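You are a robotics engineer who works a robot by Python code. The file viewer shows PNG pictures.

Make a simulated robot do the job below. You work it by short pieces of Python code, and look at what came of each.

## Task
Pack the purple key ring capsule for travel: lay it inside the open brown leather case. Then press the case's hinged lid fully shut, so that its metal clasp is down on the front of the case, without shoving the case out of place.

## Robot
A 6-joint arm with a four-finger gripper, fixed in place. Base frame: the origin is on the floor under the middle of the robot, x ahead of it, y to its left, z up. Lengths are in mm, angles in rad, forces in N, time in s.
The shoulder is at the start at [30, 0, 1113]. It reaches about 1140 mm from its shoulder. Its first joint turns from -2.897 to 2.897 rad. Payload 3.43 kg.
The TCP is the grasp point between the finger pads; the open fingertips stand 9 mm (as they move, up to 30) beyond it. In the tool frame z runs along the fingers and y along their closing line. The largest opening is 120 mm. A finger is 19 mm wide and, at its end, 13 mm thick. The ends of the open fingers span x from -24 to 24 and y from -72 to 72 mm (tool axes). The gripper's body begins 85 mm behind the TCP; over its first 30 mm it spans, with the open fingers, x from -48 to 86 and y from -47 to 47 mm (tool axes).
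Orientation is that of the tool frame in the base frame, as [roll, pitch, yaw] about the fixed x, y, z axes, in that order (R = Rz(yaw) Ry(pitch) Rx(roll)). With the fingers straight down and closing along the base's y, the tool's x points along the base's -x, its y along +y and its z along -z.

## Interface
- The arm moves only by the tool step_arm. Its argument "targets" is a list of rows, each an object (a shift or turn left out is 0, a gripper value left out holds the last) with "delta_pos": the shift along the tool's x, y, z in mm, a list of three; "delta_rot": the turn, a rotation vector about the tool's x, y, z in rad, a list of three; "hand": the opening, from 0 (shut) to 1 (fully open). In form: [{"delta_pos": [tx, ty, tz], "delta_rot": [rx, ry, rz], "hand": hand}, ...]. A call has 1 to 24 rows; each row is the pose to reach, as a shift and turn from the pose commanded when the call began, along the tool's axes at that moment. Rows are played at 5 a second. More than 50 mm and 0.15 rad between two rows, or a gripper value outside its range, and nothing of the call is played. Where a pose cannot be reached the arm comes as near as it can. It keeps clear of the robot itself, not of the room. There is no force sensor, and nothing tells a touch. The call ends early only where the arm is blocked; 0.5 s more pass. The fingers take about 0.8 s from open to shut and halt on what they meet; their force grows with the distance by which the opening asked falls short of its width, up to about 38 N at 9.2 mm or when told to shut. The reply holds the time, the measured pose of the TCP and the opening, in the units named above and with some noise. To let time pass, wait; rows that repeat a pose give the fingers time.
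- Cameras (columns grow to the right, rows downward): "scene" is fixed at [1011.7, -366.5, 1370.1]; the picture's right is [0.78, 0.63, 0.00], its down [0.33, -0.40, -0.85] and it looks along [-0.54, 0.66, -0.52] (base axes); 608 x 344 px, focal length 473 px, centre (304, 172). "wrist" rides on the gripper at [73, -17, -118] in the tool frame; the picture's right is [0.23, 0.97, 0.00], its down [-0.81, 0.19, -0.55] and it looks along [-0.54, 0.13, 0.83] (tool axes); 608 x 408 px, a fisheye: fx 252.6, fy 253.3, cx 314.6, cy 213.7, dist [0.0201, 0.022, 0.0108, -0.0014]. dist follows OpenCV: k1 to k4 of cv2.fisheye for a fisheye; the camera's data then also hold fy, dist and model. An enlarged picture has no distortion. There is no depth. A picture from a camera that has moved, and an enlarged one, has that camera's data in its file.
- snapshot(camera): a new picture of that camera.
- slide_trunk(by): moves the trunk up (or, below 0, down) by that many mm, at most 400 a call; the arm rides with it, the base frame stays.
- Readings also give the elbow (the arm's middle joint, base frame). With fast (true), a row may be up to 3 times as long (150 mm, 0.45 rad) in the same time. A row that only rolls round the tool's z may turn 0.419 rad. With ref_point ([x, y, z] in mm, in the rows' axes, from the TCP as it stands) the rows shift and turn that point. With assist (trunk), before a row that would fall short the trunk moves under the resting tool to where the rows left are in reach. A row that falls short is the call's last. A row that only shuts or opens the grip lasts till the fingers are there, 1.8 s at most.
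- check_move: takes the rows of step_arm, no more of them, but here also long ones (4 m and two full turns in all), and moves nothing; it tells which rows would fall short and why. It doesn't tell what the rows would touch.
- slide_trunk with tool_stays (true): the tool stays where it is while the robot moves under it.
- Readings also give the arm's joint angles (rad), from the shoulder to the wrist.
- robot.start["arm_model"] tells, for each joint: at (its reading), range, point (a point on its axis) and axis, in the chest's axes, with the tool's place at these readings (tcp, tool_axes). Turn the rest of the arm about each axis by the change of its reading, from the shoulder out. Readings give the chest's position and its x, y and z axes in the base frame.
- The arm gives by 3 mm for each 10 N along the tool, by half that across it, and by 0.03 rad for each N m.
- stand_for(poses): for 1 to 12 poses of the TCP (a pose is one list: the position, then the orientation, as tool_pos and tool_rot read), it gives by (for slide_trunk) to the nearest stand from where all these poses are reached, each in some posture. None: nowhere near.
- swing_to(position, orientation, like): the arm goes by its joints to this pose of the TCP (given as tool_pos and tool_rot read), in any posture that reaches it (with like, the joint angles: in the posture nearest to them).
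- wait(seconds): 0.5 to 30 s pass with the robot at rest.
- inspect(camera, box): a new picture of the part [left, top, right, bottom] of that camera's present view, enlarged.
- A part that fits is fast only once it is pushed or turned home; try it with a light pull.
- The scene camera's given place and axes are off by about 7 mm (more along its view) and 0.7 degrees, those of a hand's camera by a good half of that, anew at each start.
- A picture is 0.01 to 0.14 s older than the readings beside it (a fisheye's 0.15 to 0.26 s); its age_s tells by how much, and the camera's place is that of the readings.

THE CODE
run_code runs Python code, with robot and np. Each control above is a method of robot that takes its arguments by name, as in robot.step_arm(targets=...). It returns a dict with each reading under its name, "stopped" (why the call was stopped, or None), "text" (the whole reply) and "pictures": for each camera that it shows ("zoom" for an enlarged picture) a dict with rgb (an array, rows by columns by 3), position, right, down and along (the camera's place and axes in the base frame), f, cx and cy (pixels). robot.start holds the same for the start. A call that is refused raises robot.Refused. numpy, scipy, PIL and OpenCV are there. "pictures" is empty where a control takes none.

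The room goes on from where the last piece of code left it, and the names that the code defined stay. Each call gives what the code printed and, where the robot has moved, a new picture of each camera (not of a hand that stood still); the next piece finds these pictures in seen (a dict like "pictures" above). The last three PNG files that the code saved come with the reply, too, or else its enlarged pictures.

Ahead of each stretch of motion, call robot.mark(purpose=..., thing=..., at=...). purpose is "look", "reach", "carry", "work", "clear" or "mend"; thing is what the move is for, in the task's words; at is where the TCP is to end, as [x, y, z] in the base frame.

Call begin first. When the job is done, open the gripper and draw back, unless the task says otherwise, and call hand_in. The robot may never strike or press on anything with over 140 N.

Request:
begin()

```text
The code runs in /workdir/runs/start0.
t: 0.0
tool_pos: [530.6, -139.2, 1065.8]
tool_rot: [3.141, -0.001, 3.141]
grip_width: 119.5
joint angles: [0.274, 0.227, 0.0, 2.143, 0.0, 1.569, -0.274]
elbow: [119.4, -24.1, 1519.2]
trunk travel left (down, up): [-100.0, 440.0]
chest position: [2.1, -0.0, 1112.4]
chest axes: [[1.0, 0.0004, -0.0024], [-0.0004, 1.0, 0.0], [0.0024, 0.0, 1.0]]
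at 0 s; pictures: scene, wrist
```

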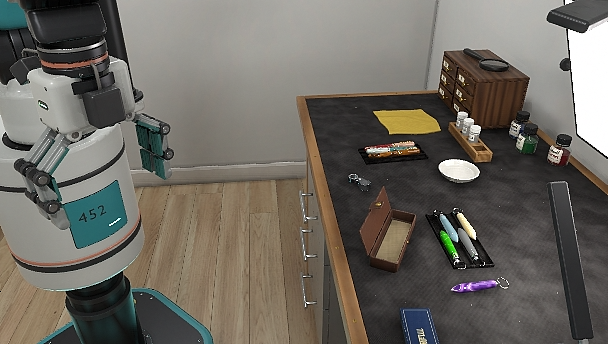

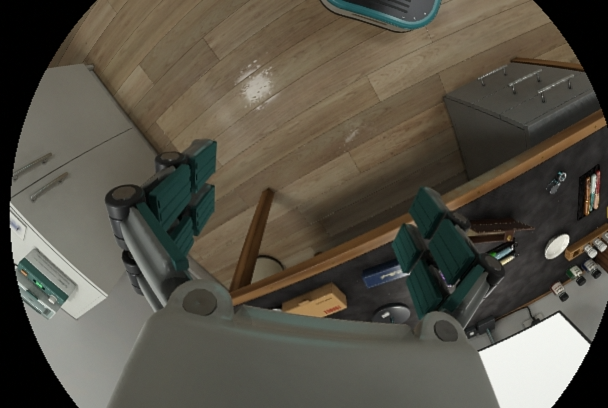

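```python
from PIL import Image
print(robot.start.keys())
for k,v in robot.start.items():
    if k not in('pictures',): print(k,v)
for c,p in robot.start['pictures'].items():
    print(c,{k:v for k,v in p.items() if k!='rgb'})
r=robot.inspect(camera='scene',box=[345,180,445,280]); z1=r['pictures']['zoom']
print({k:v for k,v in z1.items() if k!='rgb'}, z1['rgb'].shape)
Image.fromarray(z1['rgb']).save('z1.png')
r=robot.inspect(camera='scene',box=[420,245,520,315]); z2=r['pictures']['zoom']
Image.fromarray(z2['rgb']).save('z2.png')
r=robot.inspect(camera='scene',box=[330,150,570,344]); z3=r['pictures']['zoom']
Image.fromarray(z3['rgb']).save('z3.png')
print(r['text'])
```

```text
dict_keys(['stopped', 'text', 't', 'tool_pos', 'tool_rot', 'grip_width', 'joint angles', 'elbow', 'trunk travel left (down, up)', 'chest position', 'chest axes', 'pictures', 'arm_model'])
stopped None
text t: 0.0
tool_pos: [530.6, -139.2, 1065.8]
tool_rot: [3.141, -0.001, 3.141]
grip_width: 119.5
joint angles: [0.274, 0.227, 0.0, 2.143, 0.0, 1.569, -0.274]
elbow: [119.4, -24.1, 1519.2]
trunk travel left (down, up): [-100.0, 440.0]
chest position: [2.1, -0.0, 1112.4]
chest axes: [[1.0, 0.0004, -0.0024], [-0.0004, 1.0, 0.0], [0.0024, 0.0, 1.0]]
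t 0.0
tool_pos [530.6, -139.2, 1065.8]
tool_rot [3.141, -0.001, 3.141]
grip_width 119.5
joint angles [0.274, 0.227, 0.0, 2.143, 0.0, 1.569, -0.274]
elbow [119.4, -24.1, 1519.2]
trunk travel left (down, up) [-100.0, 440.0]
chest position [2.1, -0.0, 1112.4]
chest axes [[1.0, 0.0004, -0.0024], [-0.0004, 1.0, 0.0], [0.0024, 0.0, 1.0]]
arm_model {'at': [0.27314, 0.22689, 0.0, 2.14239, 0.00035, 1.5694, -0.27367], 'range': [[-2.86234, 2.86234], [-0.90757, 1.46608], [0.0, 0.0], [0.48869, 2.9147], [-2.86234, 2.86234], [-2.00713, 2.00713], [-3.00197, 3.00197]], 'point': [[27.8, 0.0, -174.2], [27.3, 0.0, 0.8], [54.1, -7.6, 122.5], [116.4, -25.3, 406.4], [427.9, -112.4, 199.4], [524.2, -139.4, 199.6], [524.5, -139.4, 134.6]], 'axis': [[0.0024, 0.0, -1.0], [0.0, 0.0, 0.0], [0.0, 0.0, 0.0], [0.0, 0.0, 0.0], [0.9629, -0.2698, 0.0023], [0.2698, 0.9629, 0.001], [0.0038, -0.0001, -1.0]], 'slides': [False, False, False, False, False, False, False], 'tcp': [525.1, -139.4, -43.4], 'tool_axes': [[-1.0, -0.0004, -0.0038], [-0.0004, 1.0, -0.0001], [0.0038, -0.0001, -1.0]]}
scene {'position': array([1011.7, -366.5, 1370.1]), 'right': array([0.7773, 0.6291, 0.    ]), 'down': array([ 0.3276, -0.4048, -0.8537]), 'along': array([-0.5371,  0.6637, -0.5207]), 'f': 472.6, 'cx': 304.0, 'cy': 172.0, 'age_s': 0.014}
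wrist {'position': array([ 457.4, -157. , 1183.8]), 'right': array([-2.316e-01,  9.729e-01, -8.000e-04]), 'down': array([0.8109, 0.1934, 0.5523]), 'along': array([ 0.5375,  0.1273, -0.8336]), 'f': 252.6, 'cx': 314.6, 'cy': 213.7, 'fy': 253.3, 'dist': array([ 0.0201,  0.022 ,  0.0108, -0.0014]), 'model': 'fisheye', 'age_s': 0.21}
{'position': array([1011.7, -366.5, 1370.1]), 'right': array([0.7773, 0.6291, 0.    ]), 'down': array([ 0.3276, -0.4048, -0.8537]), 'along': array([-0.5371,  0.6637, -0.5207]), 'f': 1625.6, 'cx': -9.0, 'cy': -27.5, 'age_s': 0.014} (344, 608, 3)
1.77 times; it has an f, cx and cy of its own
at 0 s; pictures: z1.png, z2.png, z3.png
```

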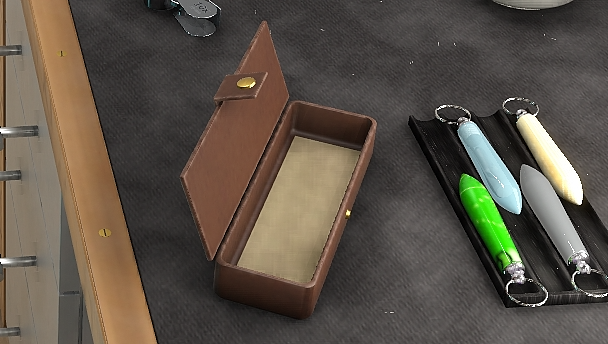

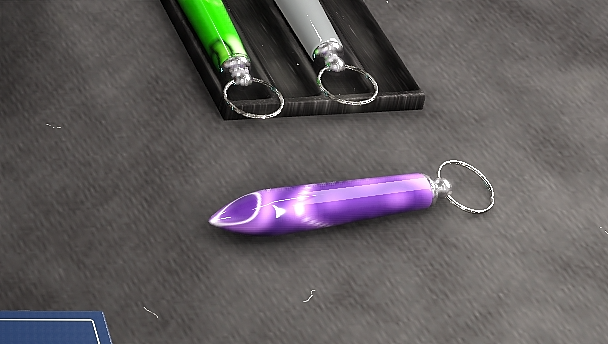

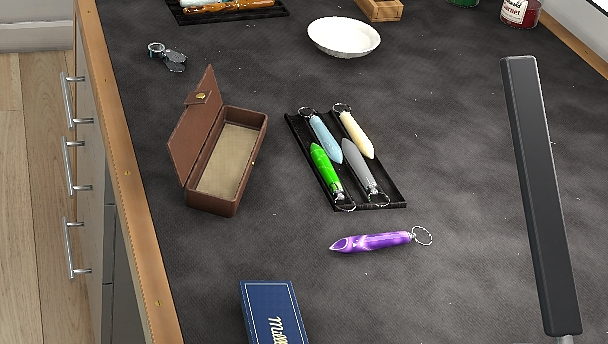

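```python
r=robot.inspect(camera='wrist',box=[430,160,608,290]); w1=r['pictures']['zoom']
print({k:v for k,v in w1.items() if k!='rgb'}, w1['rgb'].shape)
Image.fromarray(w1['rgb']).save('w1.png')
r=robot.inspect(camera='wrist',box=[250,220,450,340]); w2=r['pictures']['zoom']
print({k:v for k,v in w2.items() if k!='rgb'}, w2['rgb'].shape)
Image.fromarray(w2['rgb']).save('w2.png')
S0=robot.start['pictures']['scene'];W0=robot.start['pictures']['wrist']
Image.fromarray(S0['rgb']).resize((1824,1032),Image.LANCZOS).save('s0.png')
for z in (z1,z2,z3): print(z['f'],z['cx'],z['cy'])
```

```text
{'position': array([ 457.4, -157. , 1183.8]), 'right': array([-2.316e-01,  9.729e-01, -8.000e-04]), 'down': array([0.8109, 0.1934, 0.5523]), 'along': array([ 0.5375,  0.1273, -0.8336]), 'f': 409.4, 'cx': -200.3, 'cy': 271.4, 'age_s': 0.21} (608, 608, 3)
{'position': array([ 457.4, -157. , 1183.8]), 'right': array([-2.316e-01,  9.729e-01, -8.000e-04]), 'down': array([0.8109, 0.1934, 0.5523]), 'along': array([ 0.5375,  0.1273, -0.8336]), 'f': 657.4, 'cx': 186.2, 'cy': 99.6, 'age_s': 0.21} (608, 608, 3)
1625.6 -9.0 -27.5
2322.3 -511.8 -358.7
838.0 68.9 39.0
at 0 s; pictures: w1.png, w2.png, s0.png
```

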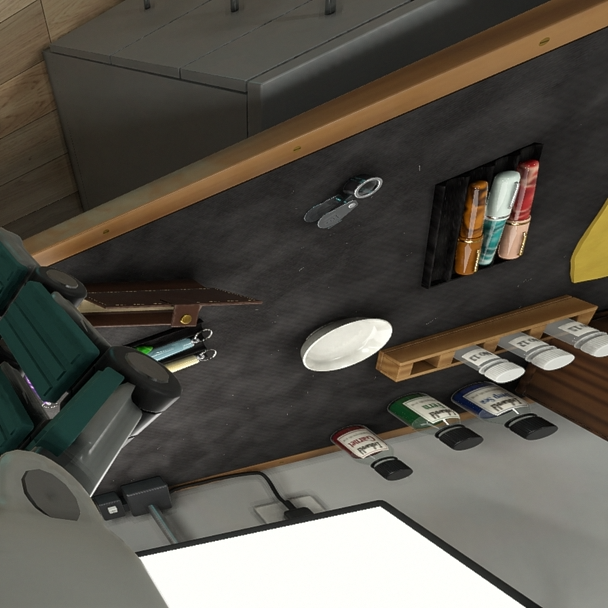

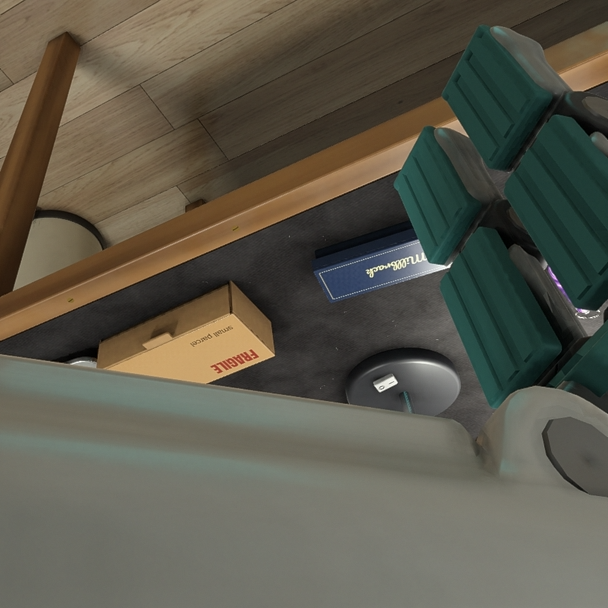

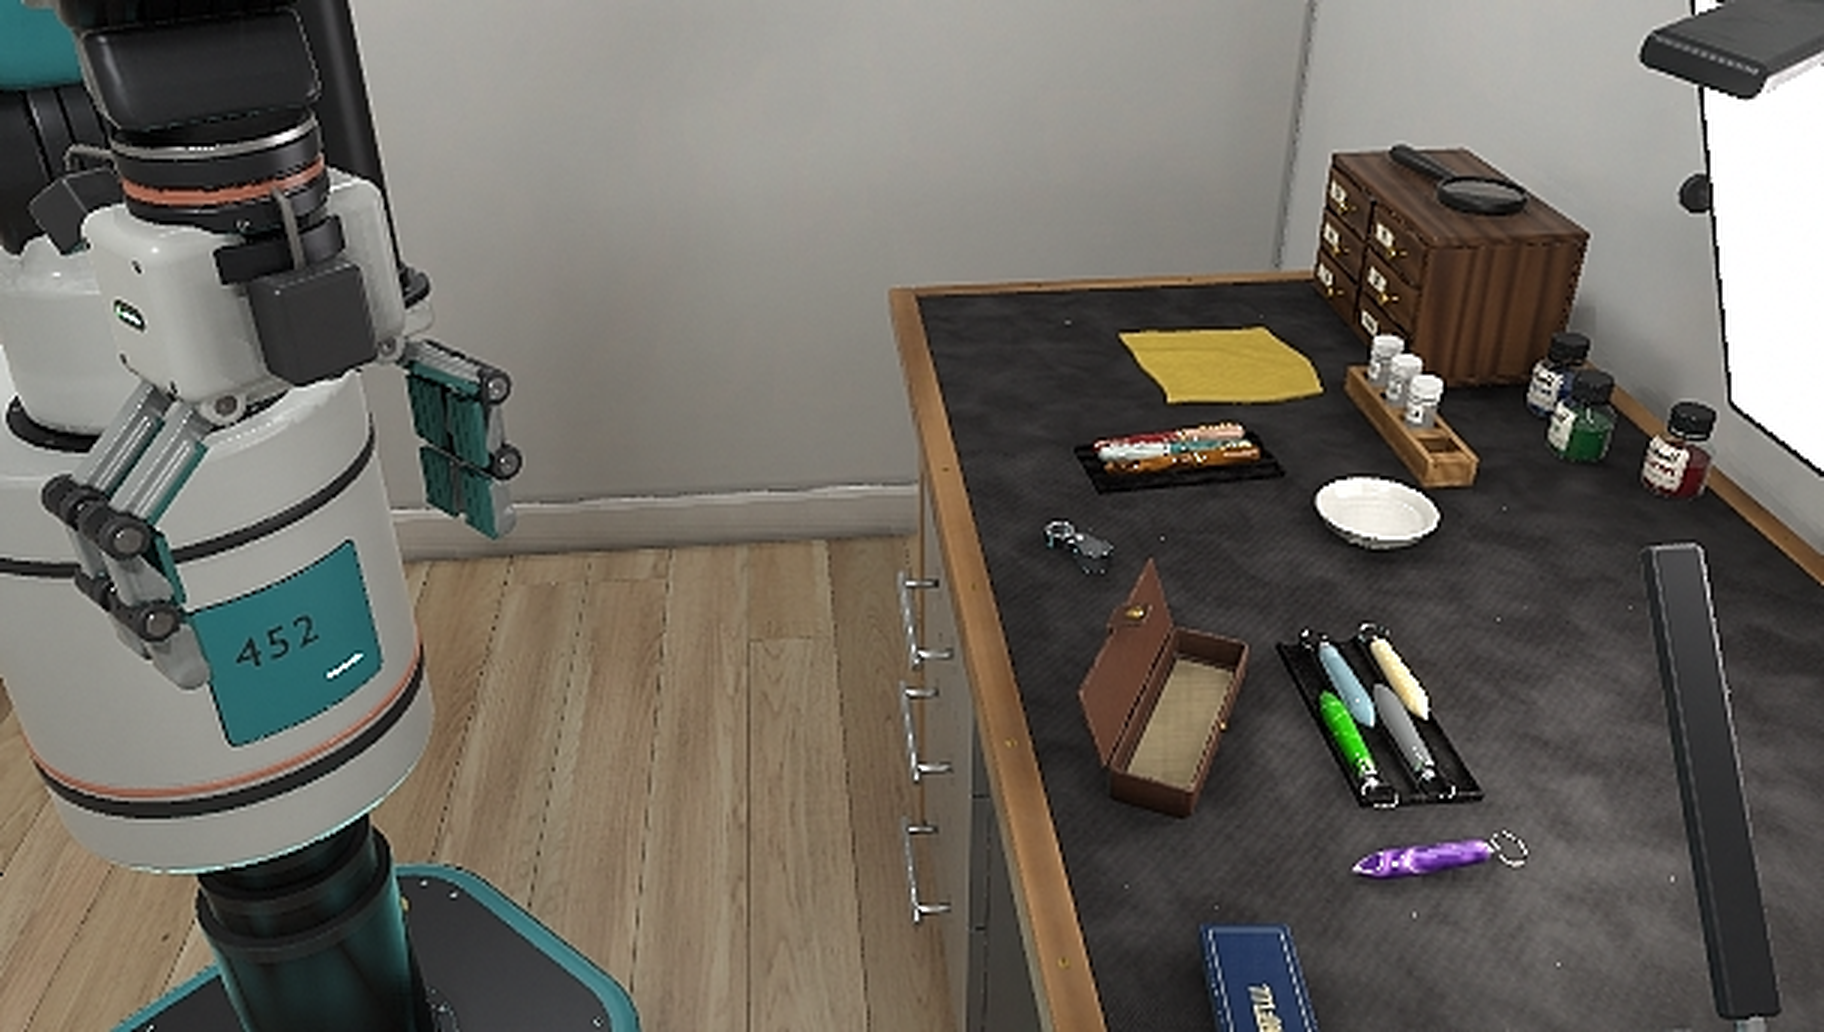

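```python
import cv2
from scipy.spatial.transform import Rotation as Rot
def ray(p,u,v):
    if p.get('model')=='fisheye':
        K=np.array([[p['f'],0,p['cx']],[0,p['fy'],p['cy']],[0,0,1.]])
        x,y=cv2.fisheye.undistortPoints(np.array([[[u,v]]],float),K,np.array(p['dist']))[0,0]
    else:
        x=(u-p['cx'])/p['f'];y=(v-p['cy'])/p['f']
    d=np.array(p['along'])+x*np.array(p['right'])+y*np.array(p['down'])
    return np.array(p['position'],float),d/np.linalg.norm(d)
def tri(*obs):
    A=np.zeros((3,3));b=np.zeros(3);rs=[ray(*o) for o in obs]
    for o,d in rs:
        M=np.eye(3)-np.outer(d,d);A+=M;b+=M@o
    X=np.linalg.solve(A,b)
    return X.round(1),[round(float(np.linalg.norm(np.cross(X-o,d))),1) for o,d in rs]
def onz(p,u,v,z):
    o,d=ray(p,u,v);return (o+d*(z-o[2])/d[2]).round(1)
def proj(p,X):
    X=np.atleast_2d(X)-p['position']
    c=np.c_[X@p['right'],X@p['down'],X@p['along']]
    if p.get('model')=='fisheye':
        r=np.hypot(c[:,0],c[:,1]);th=np.arctan2(r,c[:,2]);k=p['dist']
        td=th*(1+k[0]*th**2+k[1]*th**4+k[2]*th**6+k[3]*th**8)
        return np.c_[p['cx']+p['f']*td*c[:,0]/r,p['cy']+p['fy']*td*c[:,1]/r]
    return np.c_[p['cx']+p['f']*c[:,0]/c[:,2],p['cy']+p['f']*c[:,1]/c[:,2]]
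print('clasp',tri((z1,246,82),(w1,186,319)))
print('lid corner',tri((z1,265,21),(w1,263,302)))
print('screw',tri((z1,105,232),(w1,106,231)))
print('screw',tri((z1,61,54),(w1,297,149)))
print('screw',tri((S0,944/3,468/3),(w1,544,42)))
print('screw',tri((S0,944/3,468/3),(w1,297,149)))
print('screw',tri((S0,1010/3,743/3),(w1,106,231)))
print('screw',tri((S0,1063/3,962/3),(w2,236,229)))
print('tray',tri((S0,1098/3,492/3),(w1,437,183)),tri((S0,1284/3,476/3),(w1,423,288)))
print('ring',tri((z1,452,113),(w1,205,334)),tri((z1,520,105),(w1,208,355)))
print('bowl',tri((S0,1377/3,511/3),(w1,347,343)))
```

```text
clasp (array([644.2, 322.7, 833. ]), [3.9, 3.9])
lid corner (array([610. , 403.3, 820.8]), [4.6, 4.6])
screw (array([598.1, 254.6, 741. ]), [3.7, 3.7])
screw (array([463.7, 390.4, 740.2]), [4.8, 4.8])
screw (array([328.3, 525.9, 741.1]), [4.6, 4.6])
screw (array([465.2, 322.3, 841.5]), [31.8, 31.8])
screw (array([597.9, 253.6, 741.4]), [4.1, 4.1])
screw (array([784.3, -17.8, 861.3]), [33.3, 33.3])
tray (array([458.8, 579.9, 739.2]), [4.5, 4.5]) (array([574.9, 705.9, 743.3]), [6.1, 6.1])
ring (array([707.3, 487.2, 747. ]), [4.6, 4.6]) (array([739.3, 518.7, 749.9]), [4.3, 4.3])
bowl (array([671. , 681.8, 753.9]), [5.7, 5.7])
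at 0 s; pictures: none, as the robot has not moved
```

```python
Z=740
print('capsule tip',onz(z2,209,222,Z+8),'end',onz(z2,433,190,Z+8),'ball',onz(z2,443,187,Z+8),'ring far',onz(z2,494,195,Z+3),'ring ctr',onz(z2,466,186,Z+3))
print('width',onz(z2,290,185,Z+8),onz(z2,295,231,Z+8))
print('case bottom',onz(z1,214,291,Z),onz(z1,305,321,Z))
for h in (25,30,35):
  print(h,'case top',[onz(z1,*q,Z+h) for q in [(215,263),(311,289),(378,119),(291,99)]])
  print(' lid',[onz(z1,*q,Z+h+50) for q in [(181,176),(265,21)]])
print('tray',[onz(z1,*q,Z+5) for q in [(408,115),(505,298)]],onz(z2,222,102,Z+8),onz(z2,425,94,Z+8))
print('blue box',onz(z3,240,280,Z+25),onz(z3,291,280,Z+25))
print('lamp base', onz(w2,403,385,Z+15))
print('lamp', [ray(S0,*q) for q in [(557,183),(583,338)]])
r=robot.inspect(camera='scene',box=[355,180,425,250]); z4=r['pictures']['zoom'];Image.fromarray(z4['rgb']).resize((1216,688),Image.LANCZOS).save('z4.png')
r=robot.inspect(camera='scene',box=[355,220,425,280]); z5=r['pictures']['zoom'];Image.fromarray(z5['rgb']).resize((1216,688),Image.LANCZOS).save('z5.png')
r=robot.inspect(camera='wrist',box=[465,210,545,270]); w3=r['pictures']['zoom'];Image.fromarray(w3['rgb']).resize((1216,1216),Image.LANCZOS).save('w3.png')
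for z in (z4,z5,w3): print(z['f'],z['cx'],z['cy'],z['rgb'].shape)
```

```text
capsule tip [830.4 275.6 748. ] end [888.2 343.1 748. ] ball [890.5 347.  748. ] ring far [905.8 360.5 743. ] ring ctr [896.  358.6 743. ]
width [845.9 312.2 748. ] [856.6 291.  748. ]
case bottom [676.2 247.8 740. ] [728.1 258.9 740. ]
25 case top [array([677.9, 242.9, 765. ]), array([729.5, 257.8, 765. ]), array([685.1, 420.2, 765. ]), array([632.3, 404.7, 765. ])]
 lid [array([653.3, 240.8, 815. ]), array([608.9, 403.5, 815. ])]
30 case top [array([680.6, 237.9, 770. ]), array([731.9, 252.7, 770. ]), array([687.8, 413.7, 770. ]), array([635.4, 398.3, 770. ])]
 lid [array([656.5, 235.3, 820. ]), array([612.5, 396.6, 820. ])]
35 case top [array([683.4, 232.8, 775. ]), array([734.2, 247.5, 775. ]), array([690.5, 407.2, 775. ]), array([638.5, 392. , 775. ])]
 lid [array([659.7, 229.8, 825. ]), array([616.2, 389.7, 825. ])]
tray [array([687.4, 462.3, 745. ]), array([807.7, 339.9, 745. ])] [807.5 338.6 748. ] [867.1 392.7 748. ]
blue box [787.3 167.1 765. ] [824.6 197.4 765. ]
lamp base [1044.3  227.1  755. ]
lamp [(array([1011.7, -366.5, 1370.1]), array([-0.09991216,  0.87350538, -0.47645138])), (array([1011.7, -366.5, 1370.1]), array([ 0.03037234,  0.73596571, -0.67633719]))]
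2322.3 -118.6 -39.3 (344, 608, 3)
2709.4 -189.1 -275.2 (344, 608, 3)
1066.4 -713.3 153.3 (608, 608, 3)
at 0 s; pictures: z4.png, z5.png, w3.png
```

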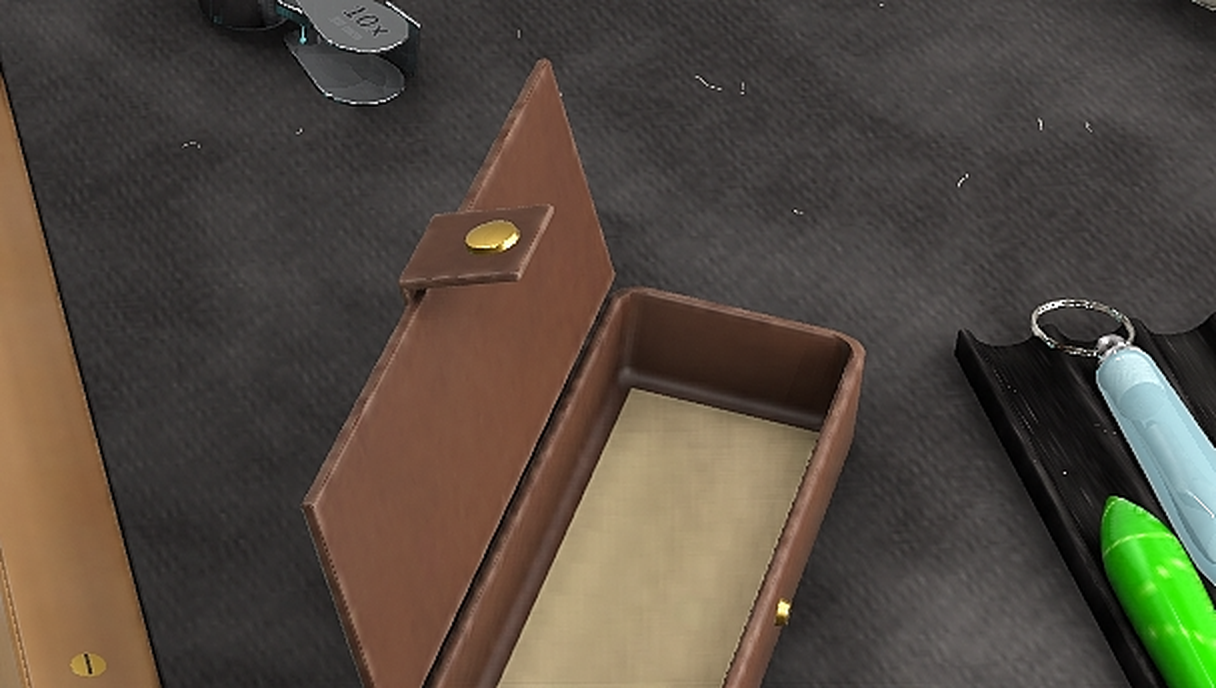

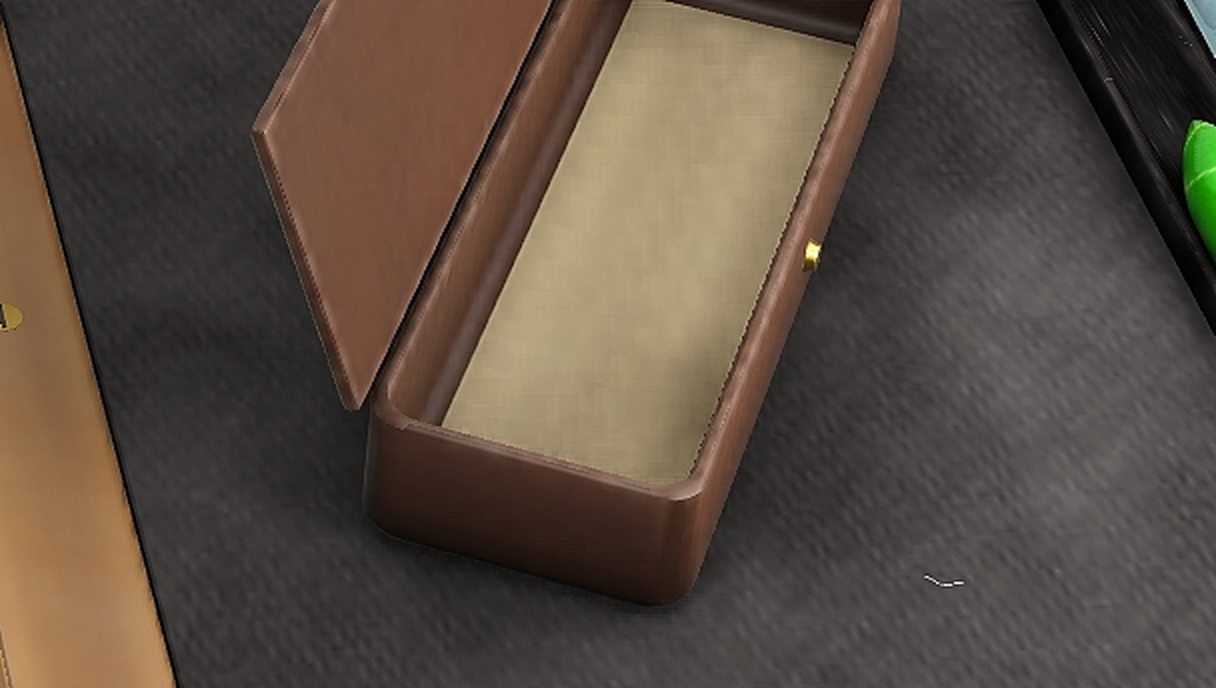

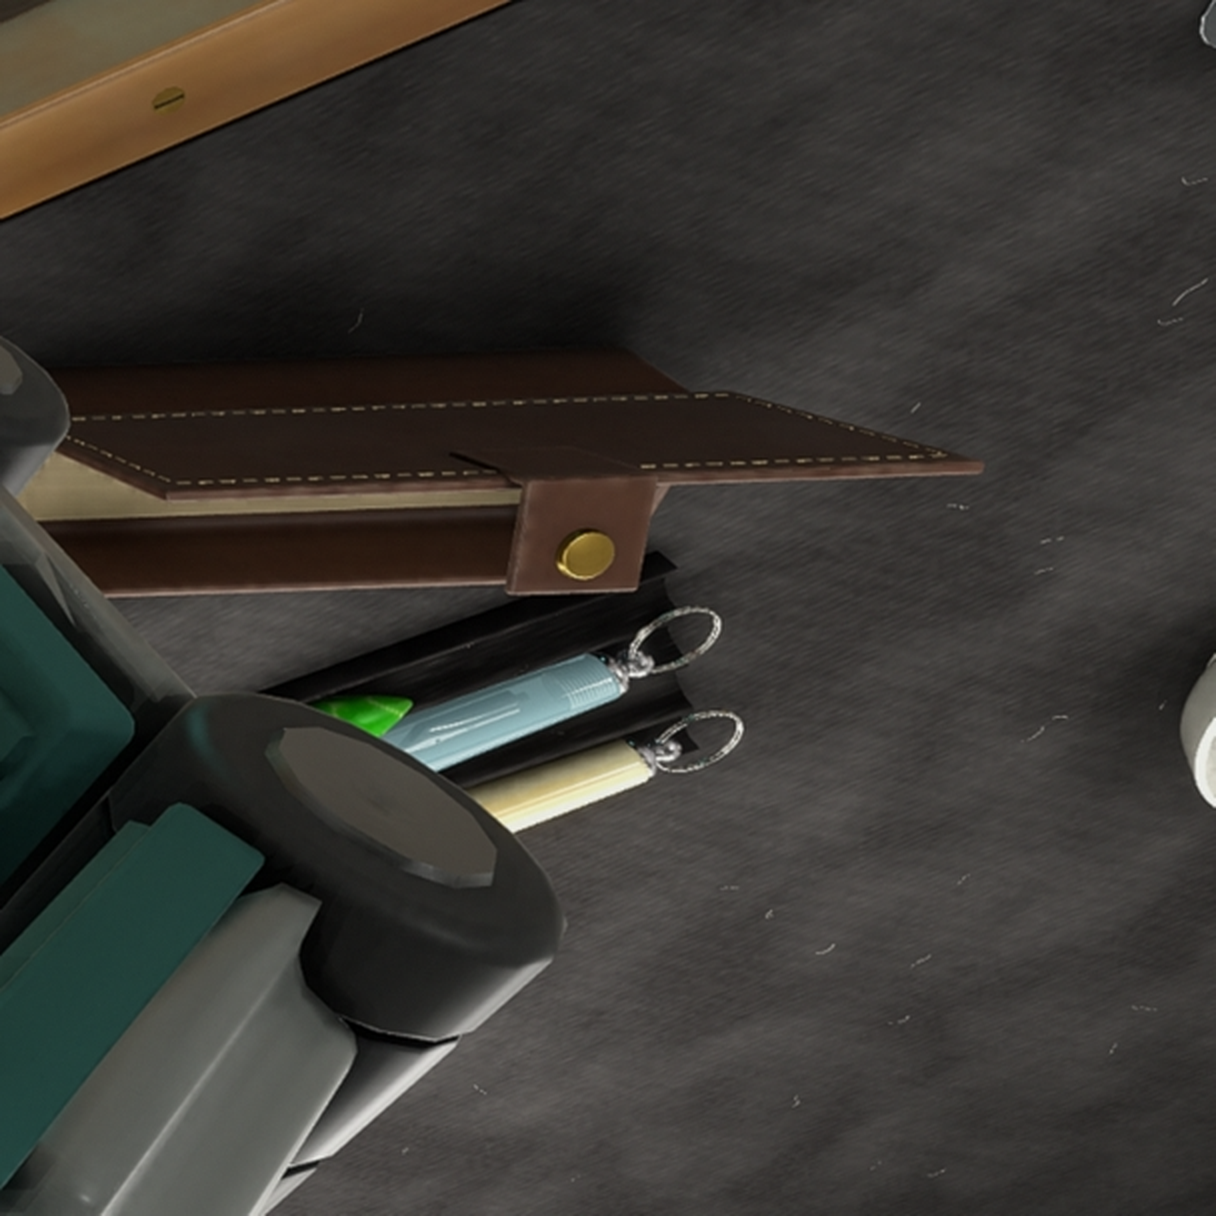

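```python
def zoom(cam,box,name,s=2):
    z=robot.inspect(camera=cam,box=[int(b) for b in box])['pictures']['zoom']
    h,w=z['rgb'].shape[:2]
    z=dict(z)
    im=Image.fromarray(z['rgb']).resize((w*s,h*s),Image.LANCZOS); im.save(name+'.png')
    z['rgb']=np.array(im); z['f']*=s; z['cx']=(z['cx']+.5)*s-.5; z['cy']=(z['cy']+.5)*s-.5
    return z
l1=zoom('scene',[500,170,608,344],'l1')
l2=zoom('scene',[500,0,608,100],'l2')
g1=zoom('scene',[0,40,200,240],'g1',3)
```

```text
at 0 s; pictures: l1.png, l2.png, g1.png
```

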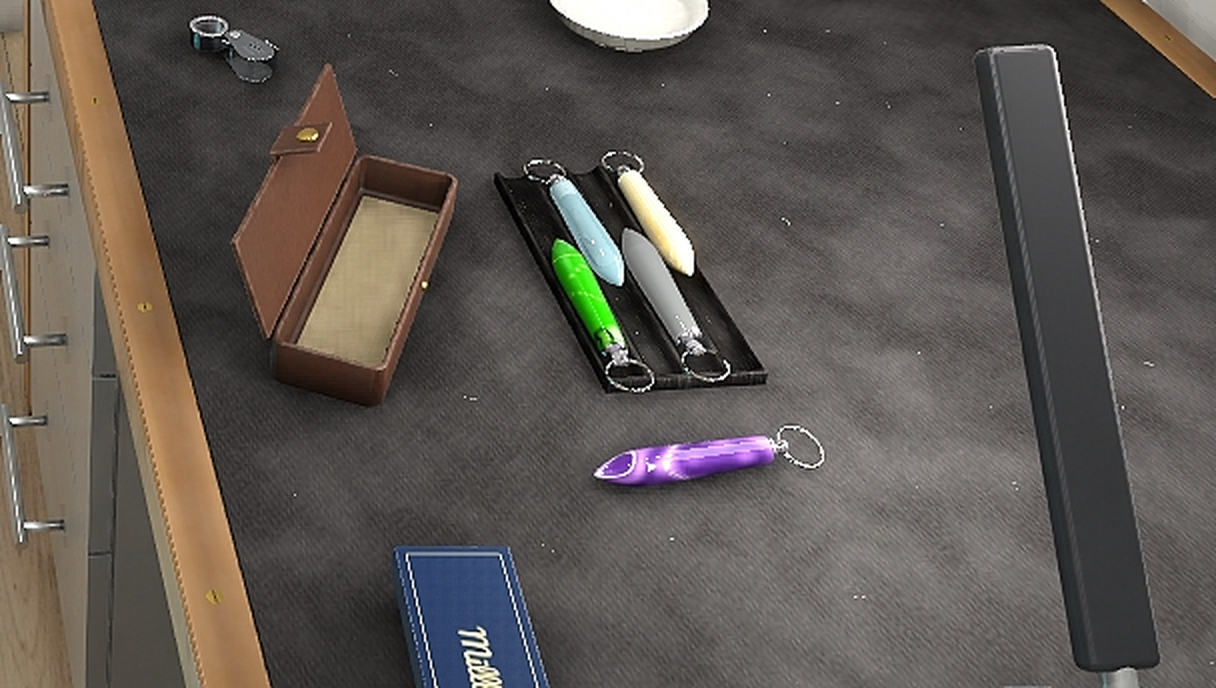

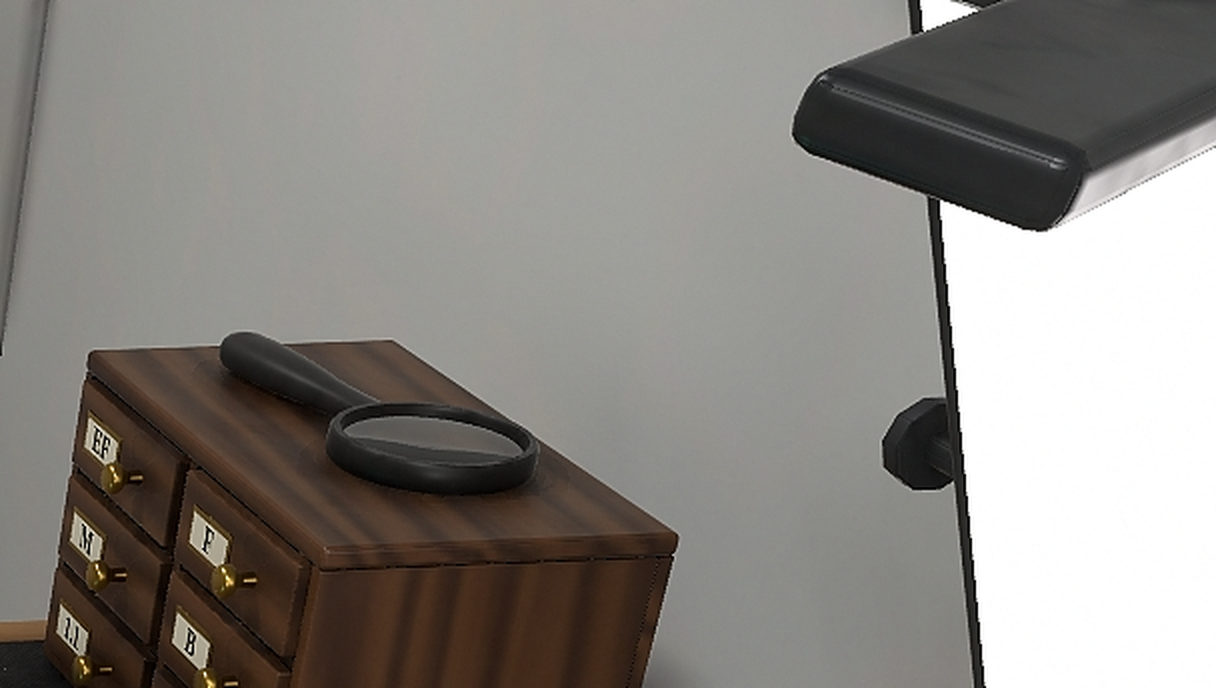

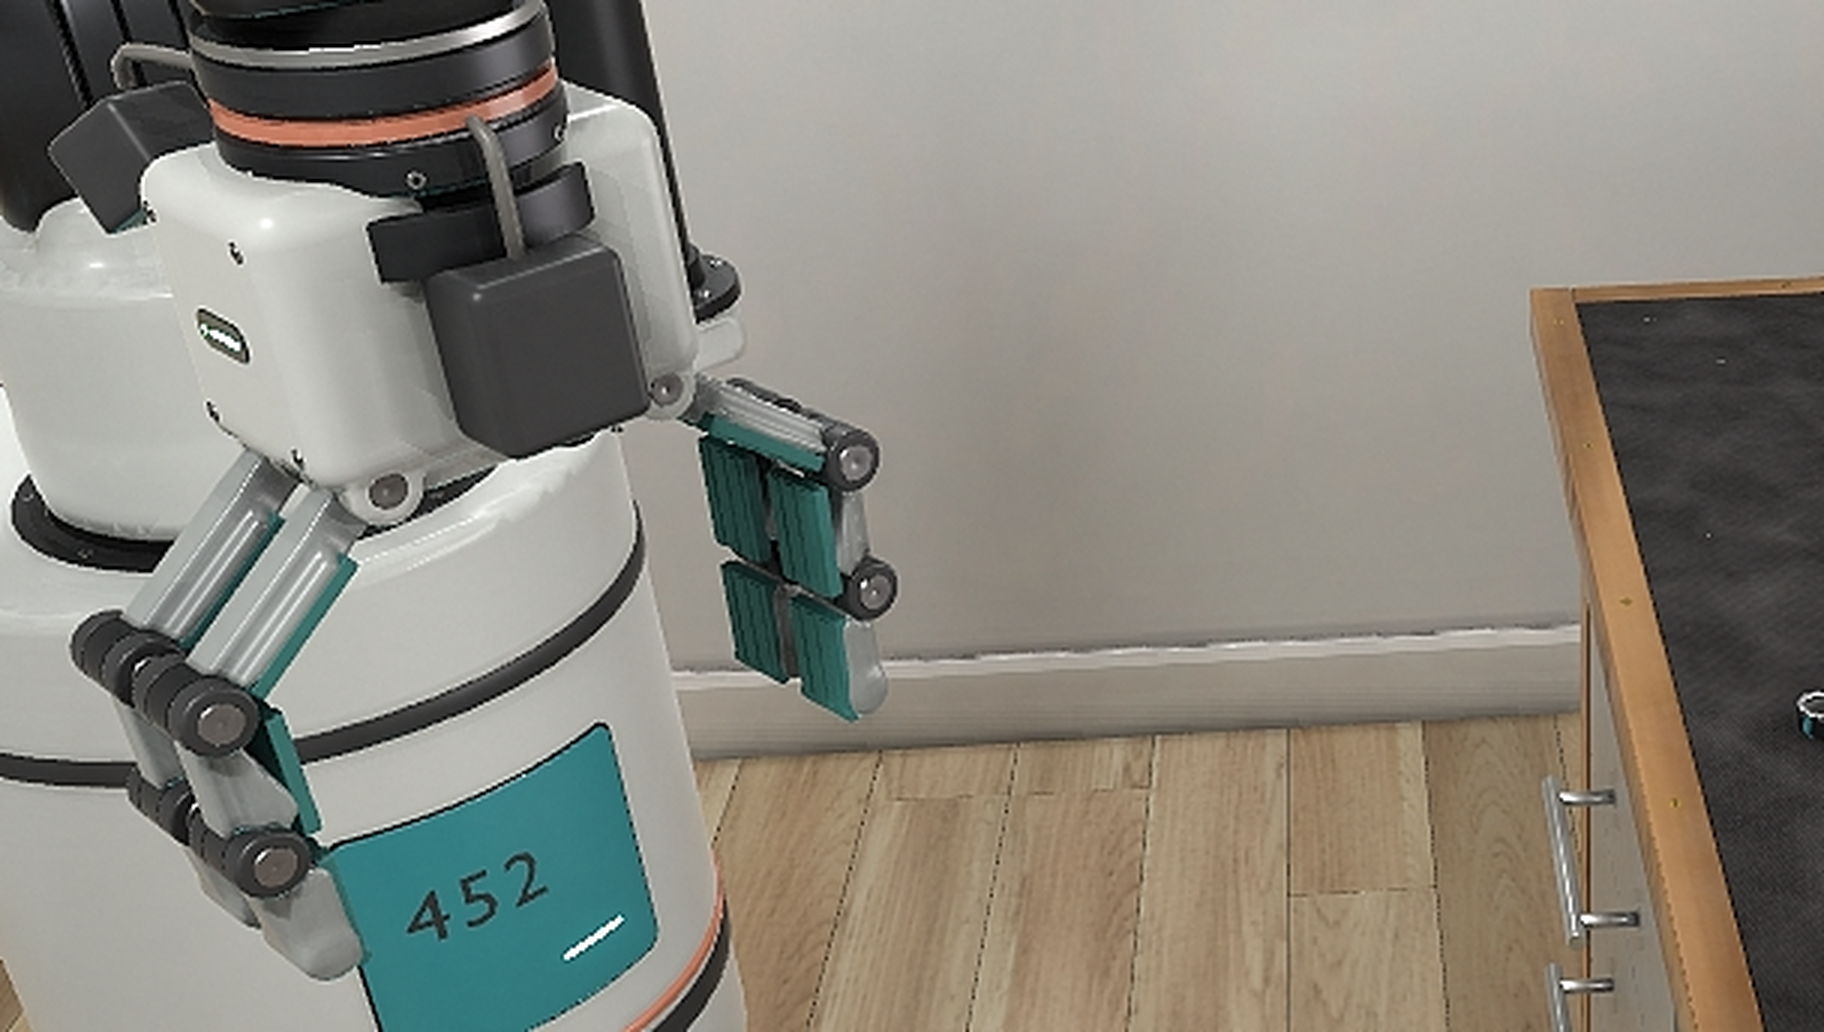

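```python
w4=zoom('wrist',[440,295,540,375],'w4')
w5=zoom('wrist',[360,285,430,340],'w5')
print('clamp',onz(w1,152,503,Z+20),onz(w1,152,503,Z+40))
for zz in (1150,1200,1250):
    print(zz,[onz(l2,*q,zz) for q in [(825,72),(925,28),(1085,165),(1216,100)]])
for zz in (900,950,1000,1050,1100):
    print(zz,[onz(l1,*q,zz) for q in [(990,48),(1053,45),(1092,668),(1158,664)]])
```

```text
clamp [1104.6  715.1  760. ] [1074.1  674.   780. ]
1150 [array([ 778.2,  721.9, 1150. ]), array([ 785.5,  805. , 1150. ]), array([ 862.9,  650.6, 1150. ]), array([ 875.2,  755.3, 1150. ])]
1200 [array([ 831.2,  474.6, 1200. ]), array([ 836.9,  538.8, 1200. ]), array([ 896.7,  419.5, 1200. ]), array([ 906.2,  500.4, 1200. ])]
1250 [array([ 884.3,  227.4, 1250. ]), array([ 888.3,  272.7, 1250. ]), array([ 930.5,  188.5, 1250. ]), array([ 937.2,  245.6, 1250. ])]
900 [array([903.2, 491.7, 900. ]), array([925.4, 513.1, 900. ]), array([1027. ,  138.8,  900. ]), array([1042.4,  153.2,  900. ])]
950 [array([914.7, 400.5, 950. ]), array([934.5, 419.5, 950. ]), array([1025.4,   85.1,  950. ]), array([1039.1,   97.9,  950. ])]
1000 [array([ 926.3,  309.2, 1000. ]), array([ 943.7,  326. , 1000. ]), array([1023.7,   31.3, 1000. ]), array([1035.8,   42.6, 1000. ])]
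1050 [array([ 937.8,  217.9, 1050. ]), array([ 952.9,  232.4, 1050. ]), array([1022.1,  -22.4, 1050. ]), array([1032.6,  -12.6, 1050. ])]
1100 [array([ 949.3,  126.6, 1100. ]), array([ 962.1,  138.9, 1100. ]), array([1020.5,  -76.2, 1100. ]), array([1029.3,  -67.9, 1100. ])]
at 0 s; pictures: w4.png, w5.png
```

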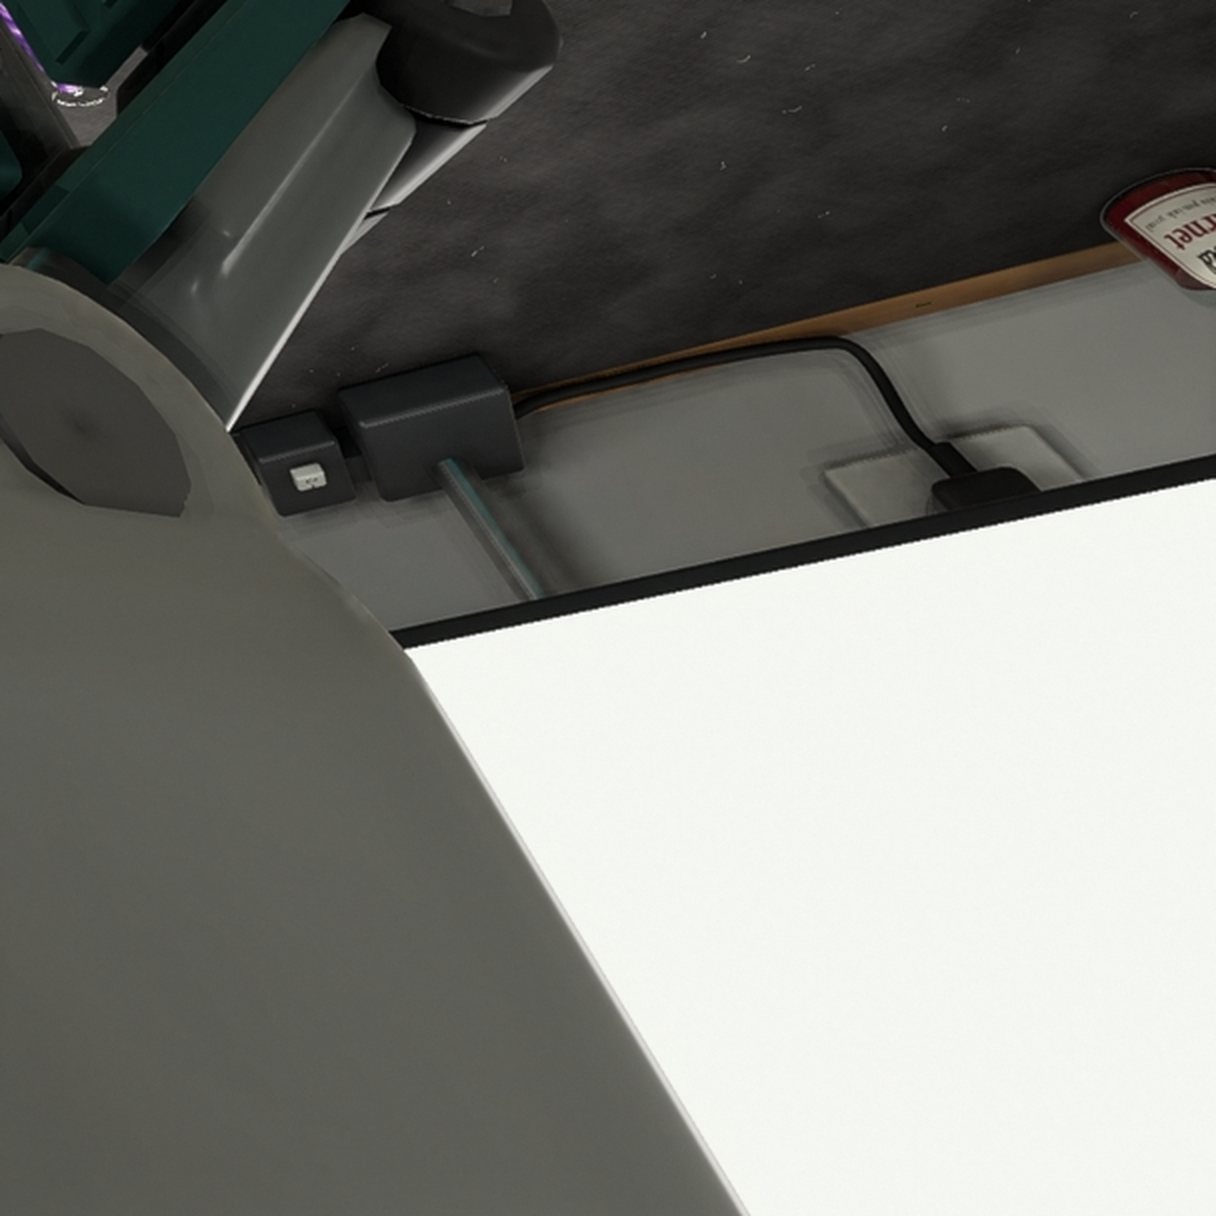

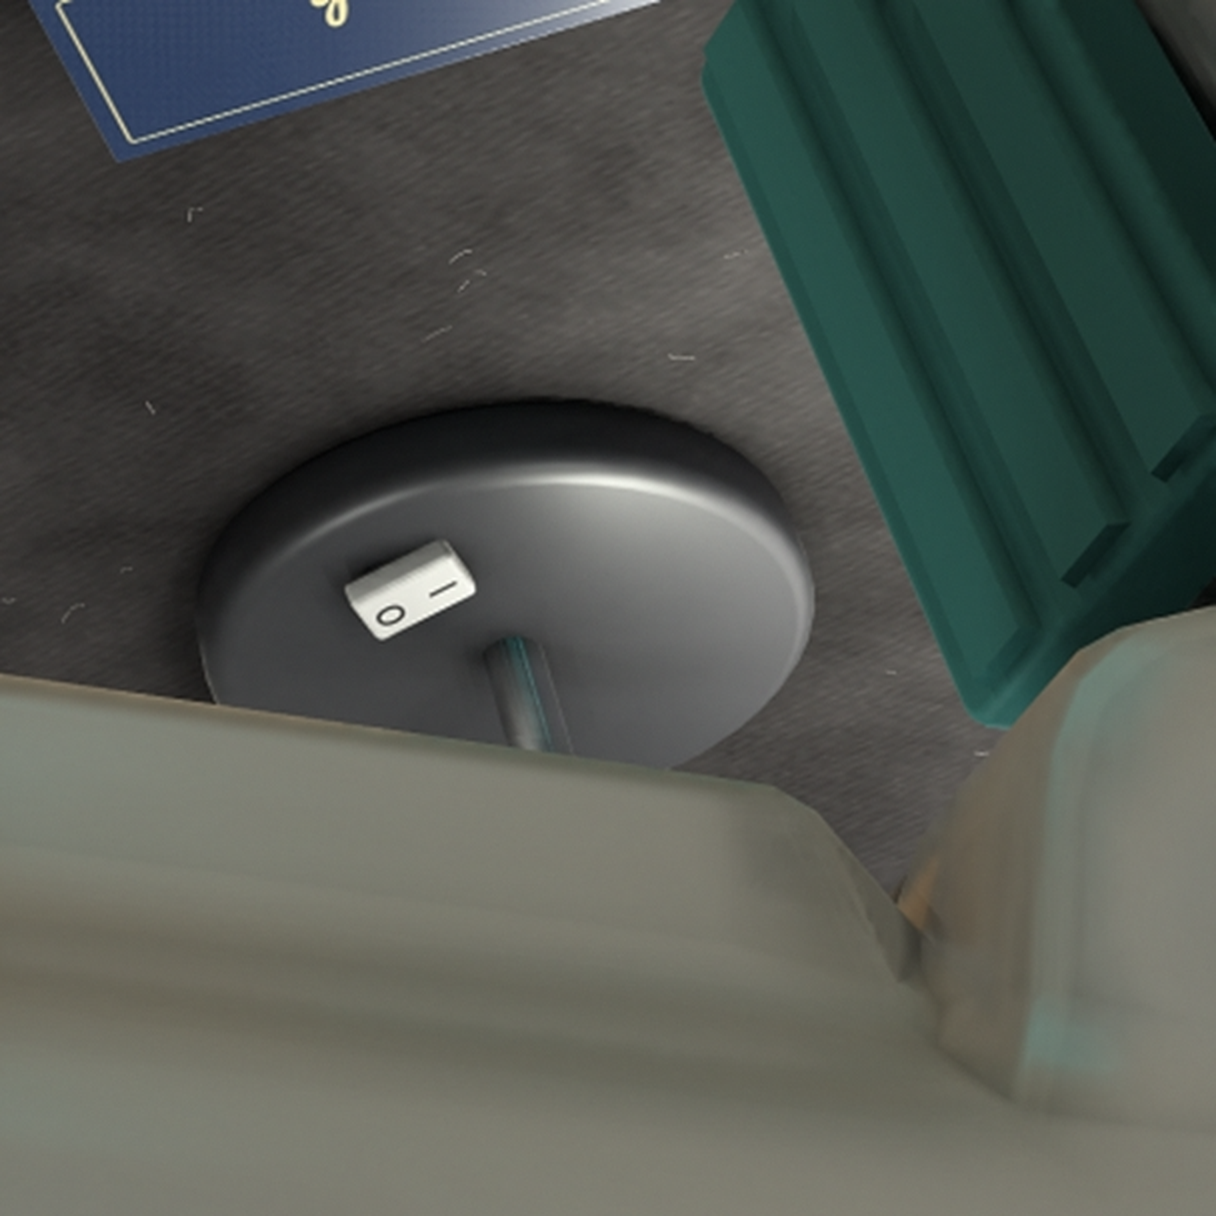

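```python
def Rof(rpy): return Rot.from_euler('xyz',rpy).as_matrix()
def rpy(R): return Rot.from_matrix(R).as_euler('xyz')
def Rtool(xdir,pitch=0,roll=0):
    # fingers down, tool x along xdir; pitch>0 leans wrist towards +x tool; roll>0 leans wrist towards +y tool
    x=np.array([xdir[0],xdir[1],0.]);x/=np.linalg.norm(x);z=np.array([0,0,-1.]);y=np.cross(z,x)
    R=np.c_[x,y,z]
    return R@Rot.from_rotvec([np.radians(roll),0,0]).as_matrix()@Rot.from_rotvec([0,-np.radians(pitch),0]).as_matrix()
cur=dict(p=np.array(robot.start['tool_pos']),R=Rof(robot.start['tool_rot']),h=1.0)
def row(p,R,h,base=None):
    b=base or cur
    return dict(delta_pos=(b['R'].T@(np.array(p)-b['p'])).tolist(),delta_rot=Rot.from_matrix(b['R'].T@R).as_rotvec().tolist(),hand=float(h))
xd=np.array([-0.65,-0.76])
for pit,rol in [(0,0),(5,0),(10,0),(0,10),(5,5),(15,0),(20,0)]:
    R=Rtool(xd,pit,rol)
    print(pit,rol,(-R[:,2]).round(2))
    for P in ([856,306,770],):
        print(robot.check_move(targets=[row(P,R,0.4)])['text'])
        print(robot.stand_for(poses=[list(P)+rpy(R).tolist()])['text'])
```

```text
0 0 [-0. -0.  1.]
would fall short: row 1 (row 1: joint 2 at its end (1 is at the shoulder); short by 9.0 mm and 0.017 rad; the last pose is in reach with the trunk moved by -50.0 mm; with assist the robot looks for a place from which the rows are in reach)
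by: None
5 0 [-0.06 -0.07  1.  ]
every row is in reach
by: None
10 0 [-0.11 -0.13  0.98]
every row is in reach
by: 0.0
0 10 [-0.13  0.11  0.98]
every row is in reach
by: None
5 5 [-0.12 -0.01  0.99]
every row is in reach
by: -100.0
15 0 [-0.17 -0.2   0.97]
every row is in reach
by: 0.0
20 0 [-0.22 -0.26  0.94]
every row is in reach
by: -100.0
at 0 s; pictures: scene, wrist
```

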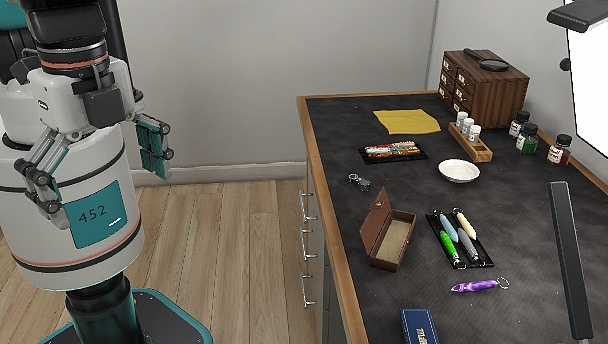

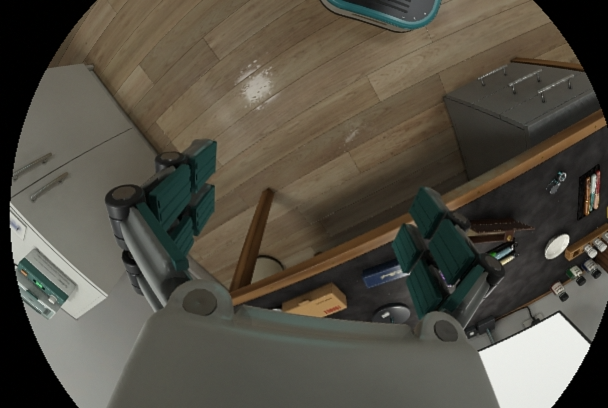

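```python
def onplane(p,u,v,P0,n):
    o,d=ray(p,u,v);return o+d*((np.array(P0)-o)@n)/(d@n)
T0=np.array(robot.start['tool_pos']);R0=Rof(robot.start['tool_rot'])
for n,q in dict(pivL=(387,492),pivR=(665,390),k1L=(222,720),k1R=(855,458),k2L=(275,860),k2R=(873,590),tipL=(366,962),tipR=(855,718),padtopL=(338,846),padtopR=(843,620),backL=(300,950),backR=(888,685),k1outL=(178,725),k2outL=(240,862),k1outR=(880,455),k2outR=(898,588)).items():
    X=onplane(g1,*q,T0+R0@[-24,0,0],R0[:,0]);print(n,(R0.T@(X-T0)).round(1))
print(robot.start['arm_model'])
```

```text
pivL [-24.  -37.5 -83.4]
pivR [-24.   25.8 -83.2]
k1L [-24.  -80.  -50.5]
k1R [-24.   69.6 -50. ]
k2L [-24.  -79.1 -16.5]
k2R [-24.   68.5 -14.9]
tipL [-24.  -68.6  15.9]
tipR [-24.   57.3  16.4]
padtopL [-24.  -66.8 -13.2]
padtopR [-24.   58.9 -10.8]
backL [-24.  -80.1   5.8]
backR [-24.   68.1  12. ]
k1outL [-24.  -87.8 -53.2]
k2outL [-24.  -85.4 -19.5]
k1outR [-24.   76.5 -48.2]
k2outR [-24.   75.5 -12.4]
{'at': [0.27314, 0.22689, 0.0, 2.14239, 0.00035, 1.5694, -0.27367], 'range': [[-2.86234, 2.86234], [-0.90757, 1.46608], [0.0, 0.0], [0.48869, 2.9147], [-2.86234, 2.86234], [-2.00713, 2.00713], [-3.00197, 3.00197]], 'point': [[27.8, 0.0, -174.2], [27.3, 0.0, 0.8], [54.1, -7.6, 122.5], [116.4, -25.3, 406.4], [427.9, -112.4, 199.4], [524.2, -139.4, 199.6], [524.5, -139.4, 134.6]], 'axis': [[0.0024, 0.0, -1.0], [0.0, 0.0, 0.0], [0.0, 0.0, 0.0], [0.0, 0.0, 0.0], [0.9629, -0.2698, 0.0023], [0.2698, 0.9629, 0.001], [0.0038, -0.0001, -1.0]], 'slides': [False, False, False, False, False, False, False], 'tcp': [525.1, -139.4, -43.4], 'tool_axes': [[-1.0, -0.0004, -0.0038], [-0.0004, 1.0, -0.0001], [0.0038, -0.0001, -1.0]]}
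at 0 s; pictures: none, as the robot has not moved
```

```python
def ortho(p,C,ex,ey,w,h,s,name=None,grid=10):
    # picture of plane through C, spanned by ex (right) and ey (up); w,h in mm; s px/mm
    ex=np.array(ex,float);ey=np.array(ey,float)
    U,V=np.meshgrid((np.arange(int(w*s))+.5)/s-w/2,h/2-(np.arange(int(h*s))+.5)/s)
    X=np.array(C)+U[...,None]*ex+V[...,None]*ey
    uv=proj(p,X.reshape(-1,3)).reshape(U.shape+(2,)).astype(np.float32)
    im=cv2.remap(np.ascontiguousarray(p['rgb']),uv[...,0],uv[...,1],cv2.INTER_CUBIC)
    im=(255*(im/255.)**0.75).astype(np.uint8)
    if grid:
        o=im.copy()
        for g in np.arange(-(w//2//grid)*grid,w/2,grid):
            x=int((g+w/2)*s);cv2.line(o,(x,0),(x,im.shape[0]),(0,255,255) if g else (255,0,0),1);cv2.putText(im,str(int(g)),(x+2,12),0,0.4,(255,255,0),1);cv2.putText(o,str(int(g)),(x+2,12),0,0.4,(255,255,0),1)
        for g in np.arange(-(h//2//grid)*grid,h/2,grid):
            y=int((h/2-g)*s);cv2.line(o,(0,y),(im.shape[1],y),(0,255,255) if g else (255,0,0),1);cv2.putText(im,str(int(g)),(2,y-2),0,0.4,(255,255,0),1);cv2.putText(o,str(int(g)),(2,y-2),0,0.4,(255,255,0),1)
        im=cv2.addWeighted(im,0.65,o,0.35,0)
    if name: Image.fromarray(im).save(name+'.png')
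    return im
c1=zoom('scene',[360,205,425,275],'c1',1)
a=np.radians(105.4);L=np.array([np.cos(a),np.sin(a),0]);F=np.array([L[1],-L[0],0])
ortho(c1,[685,323,772],L,-F,200,100,7,'o1')
k1=zoom('scene',[445,265,515,305],'k1',1)
a=np.radians(49.4);A=np.array([np.cos(a),np.sin(a),0]);B=np.array([-A[1],A[0],0])
ortho(k1,[866,317,749],A,B,150,60,9,'o2');
```

```text
at 0 s; pictures: o1.png, k1.png, o2.png
```

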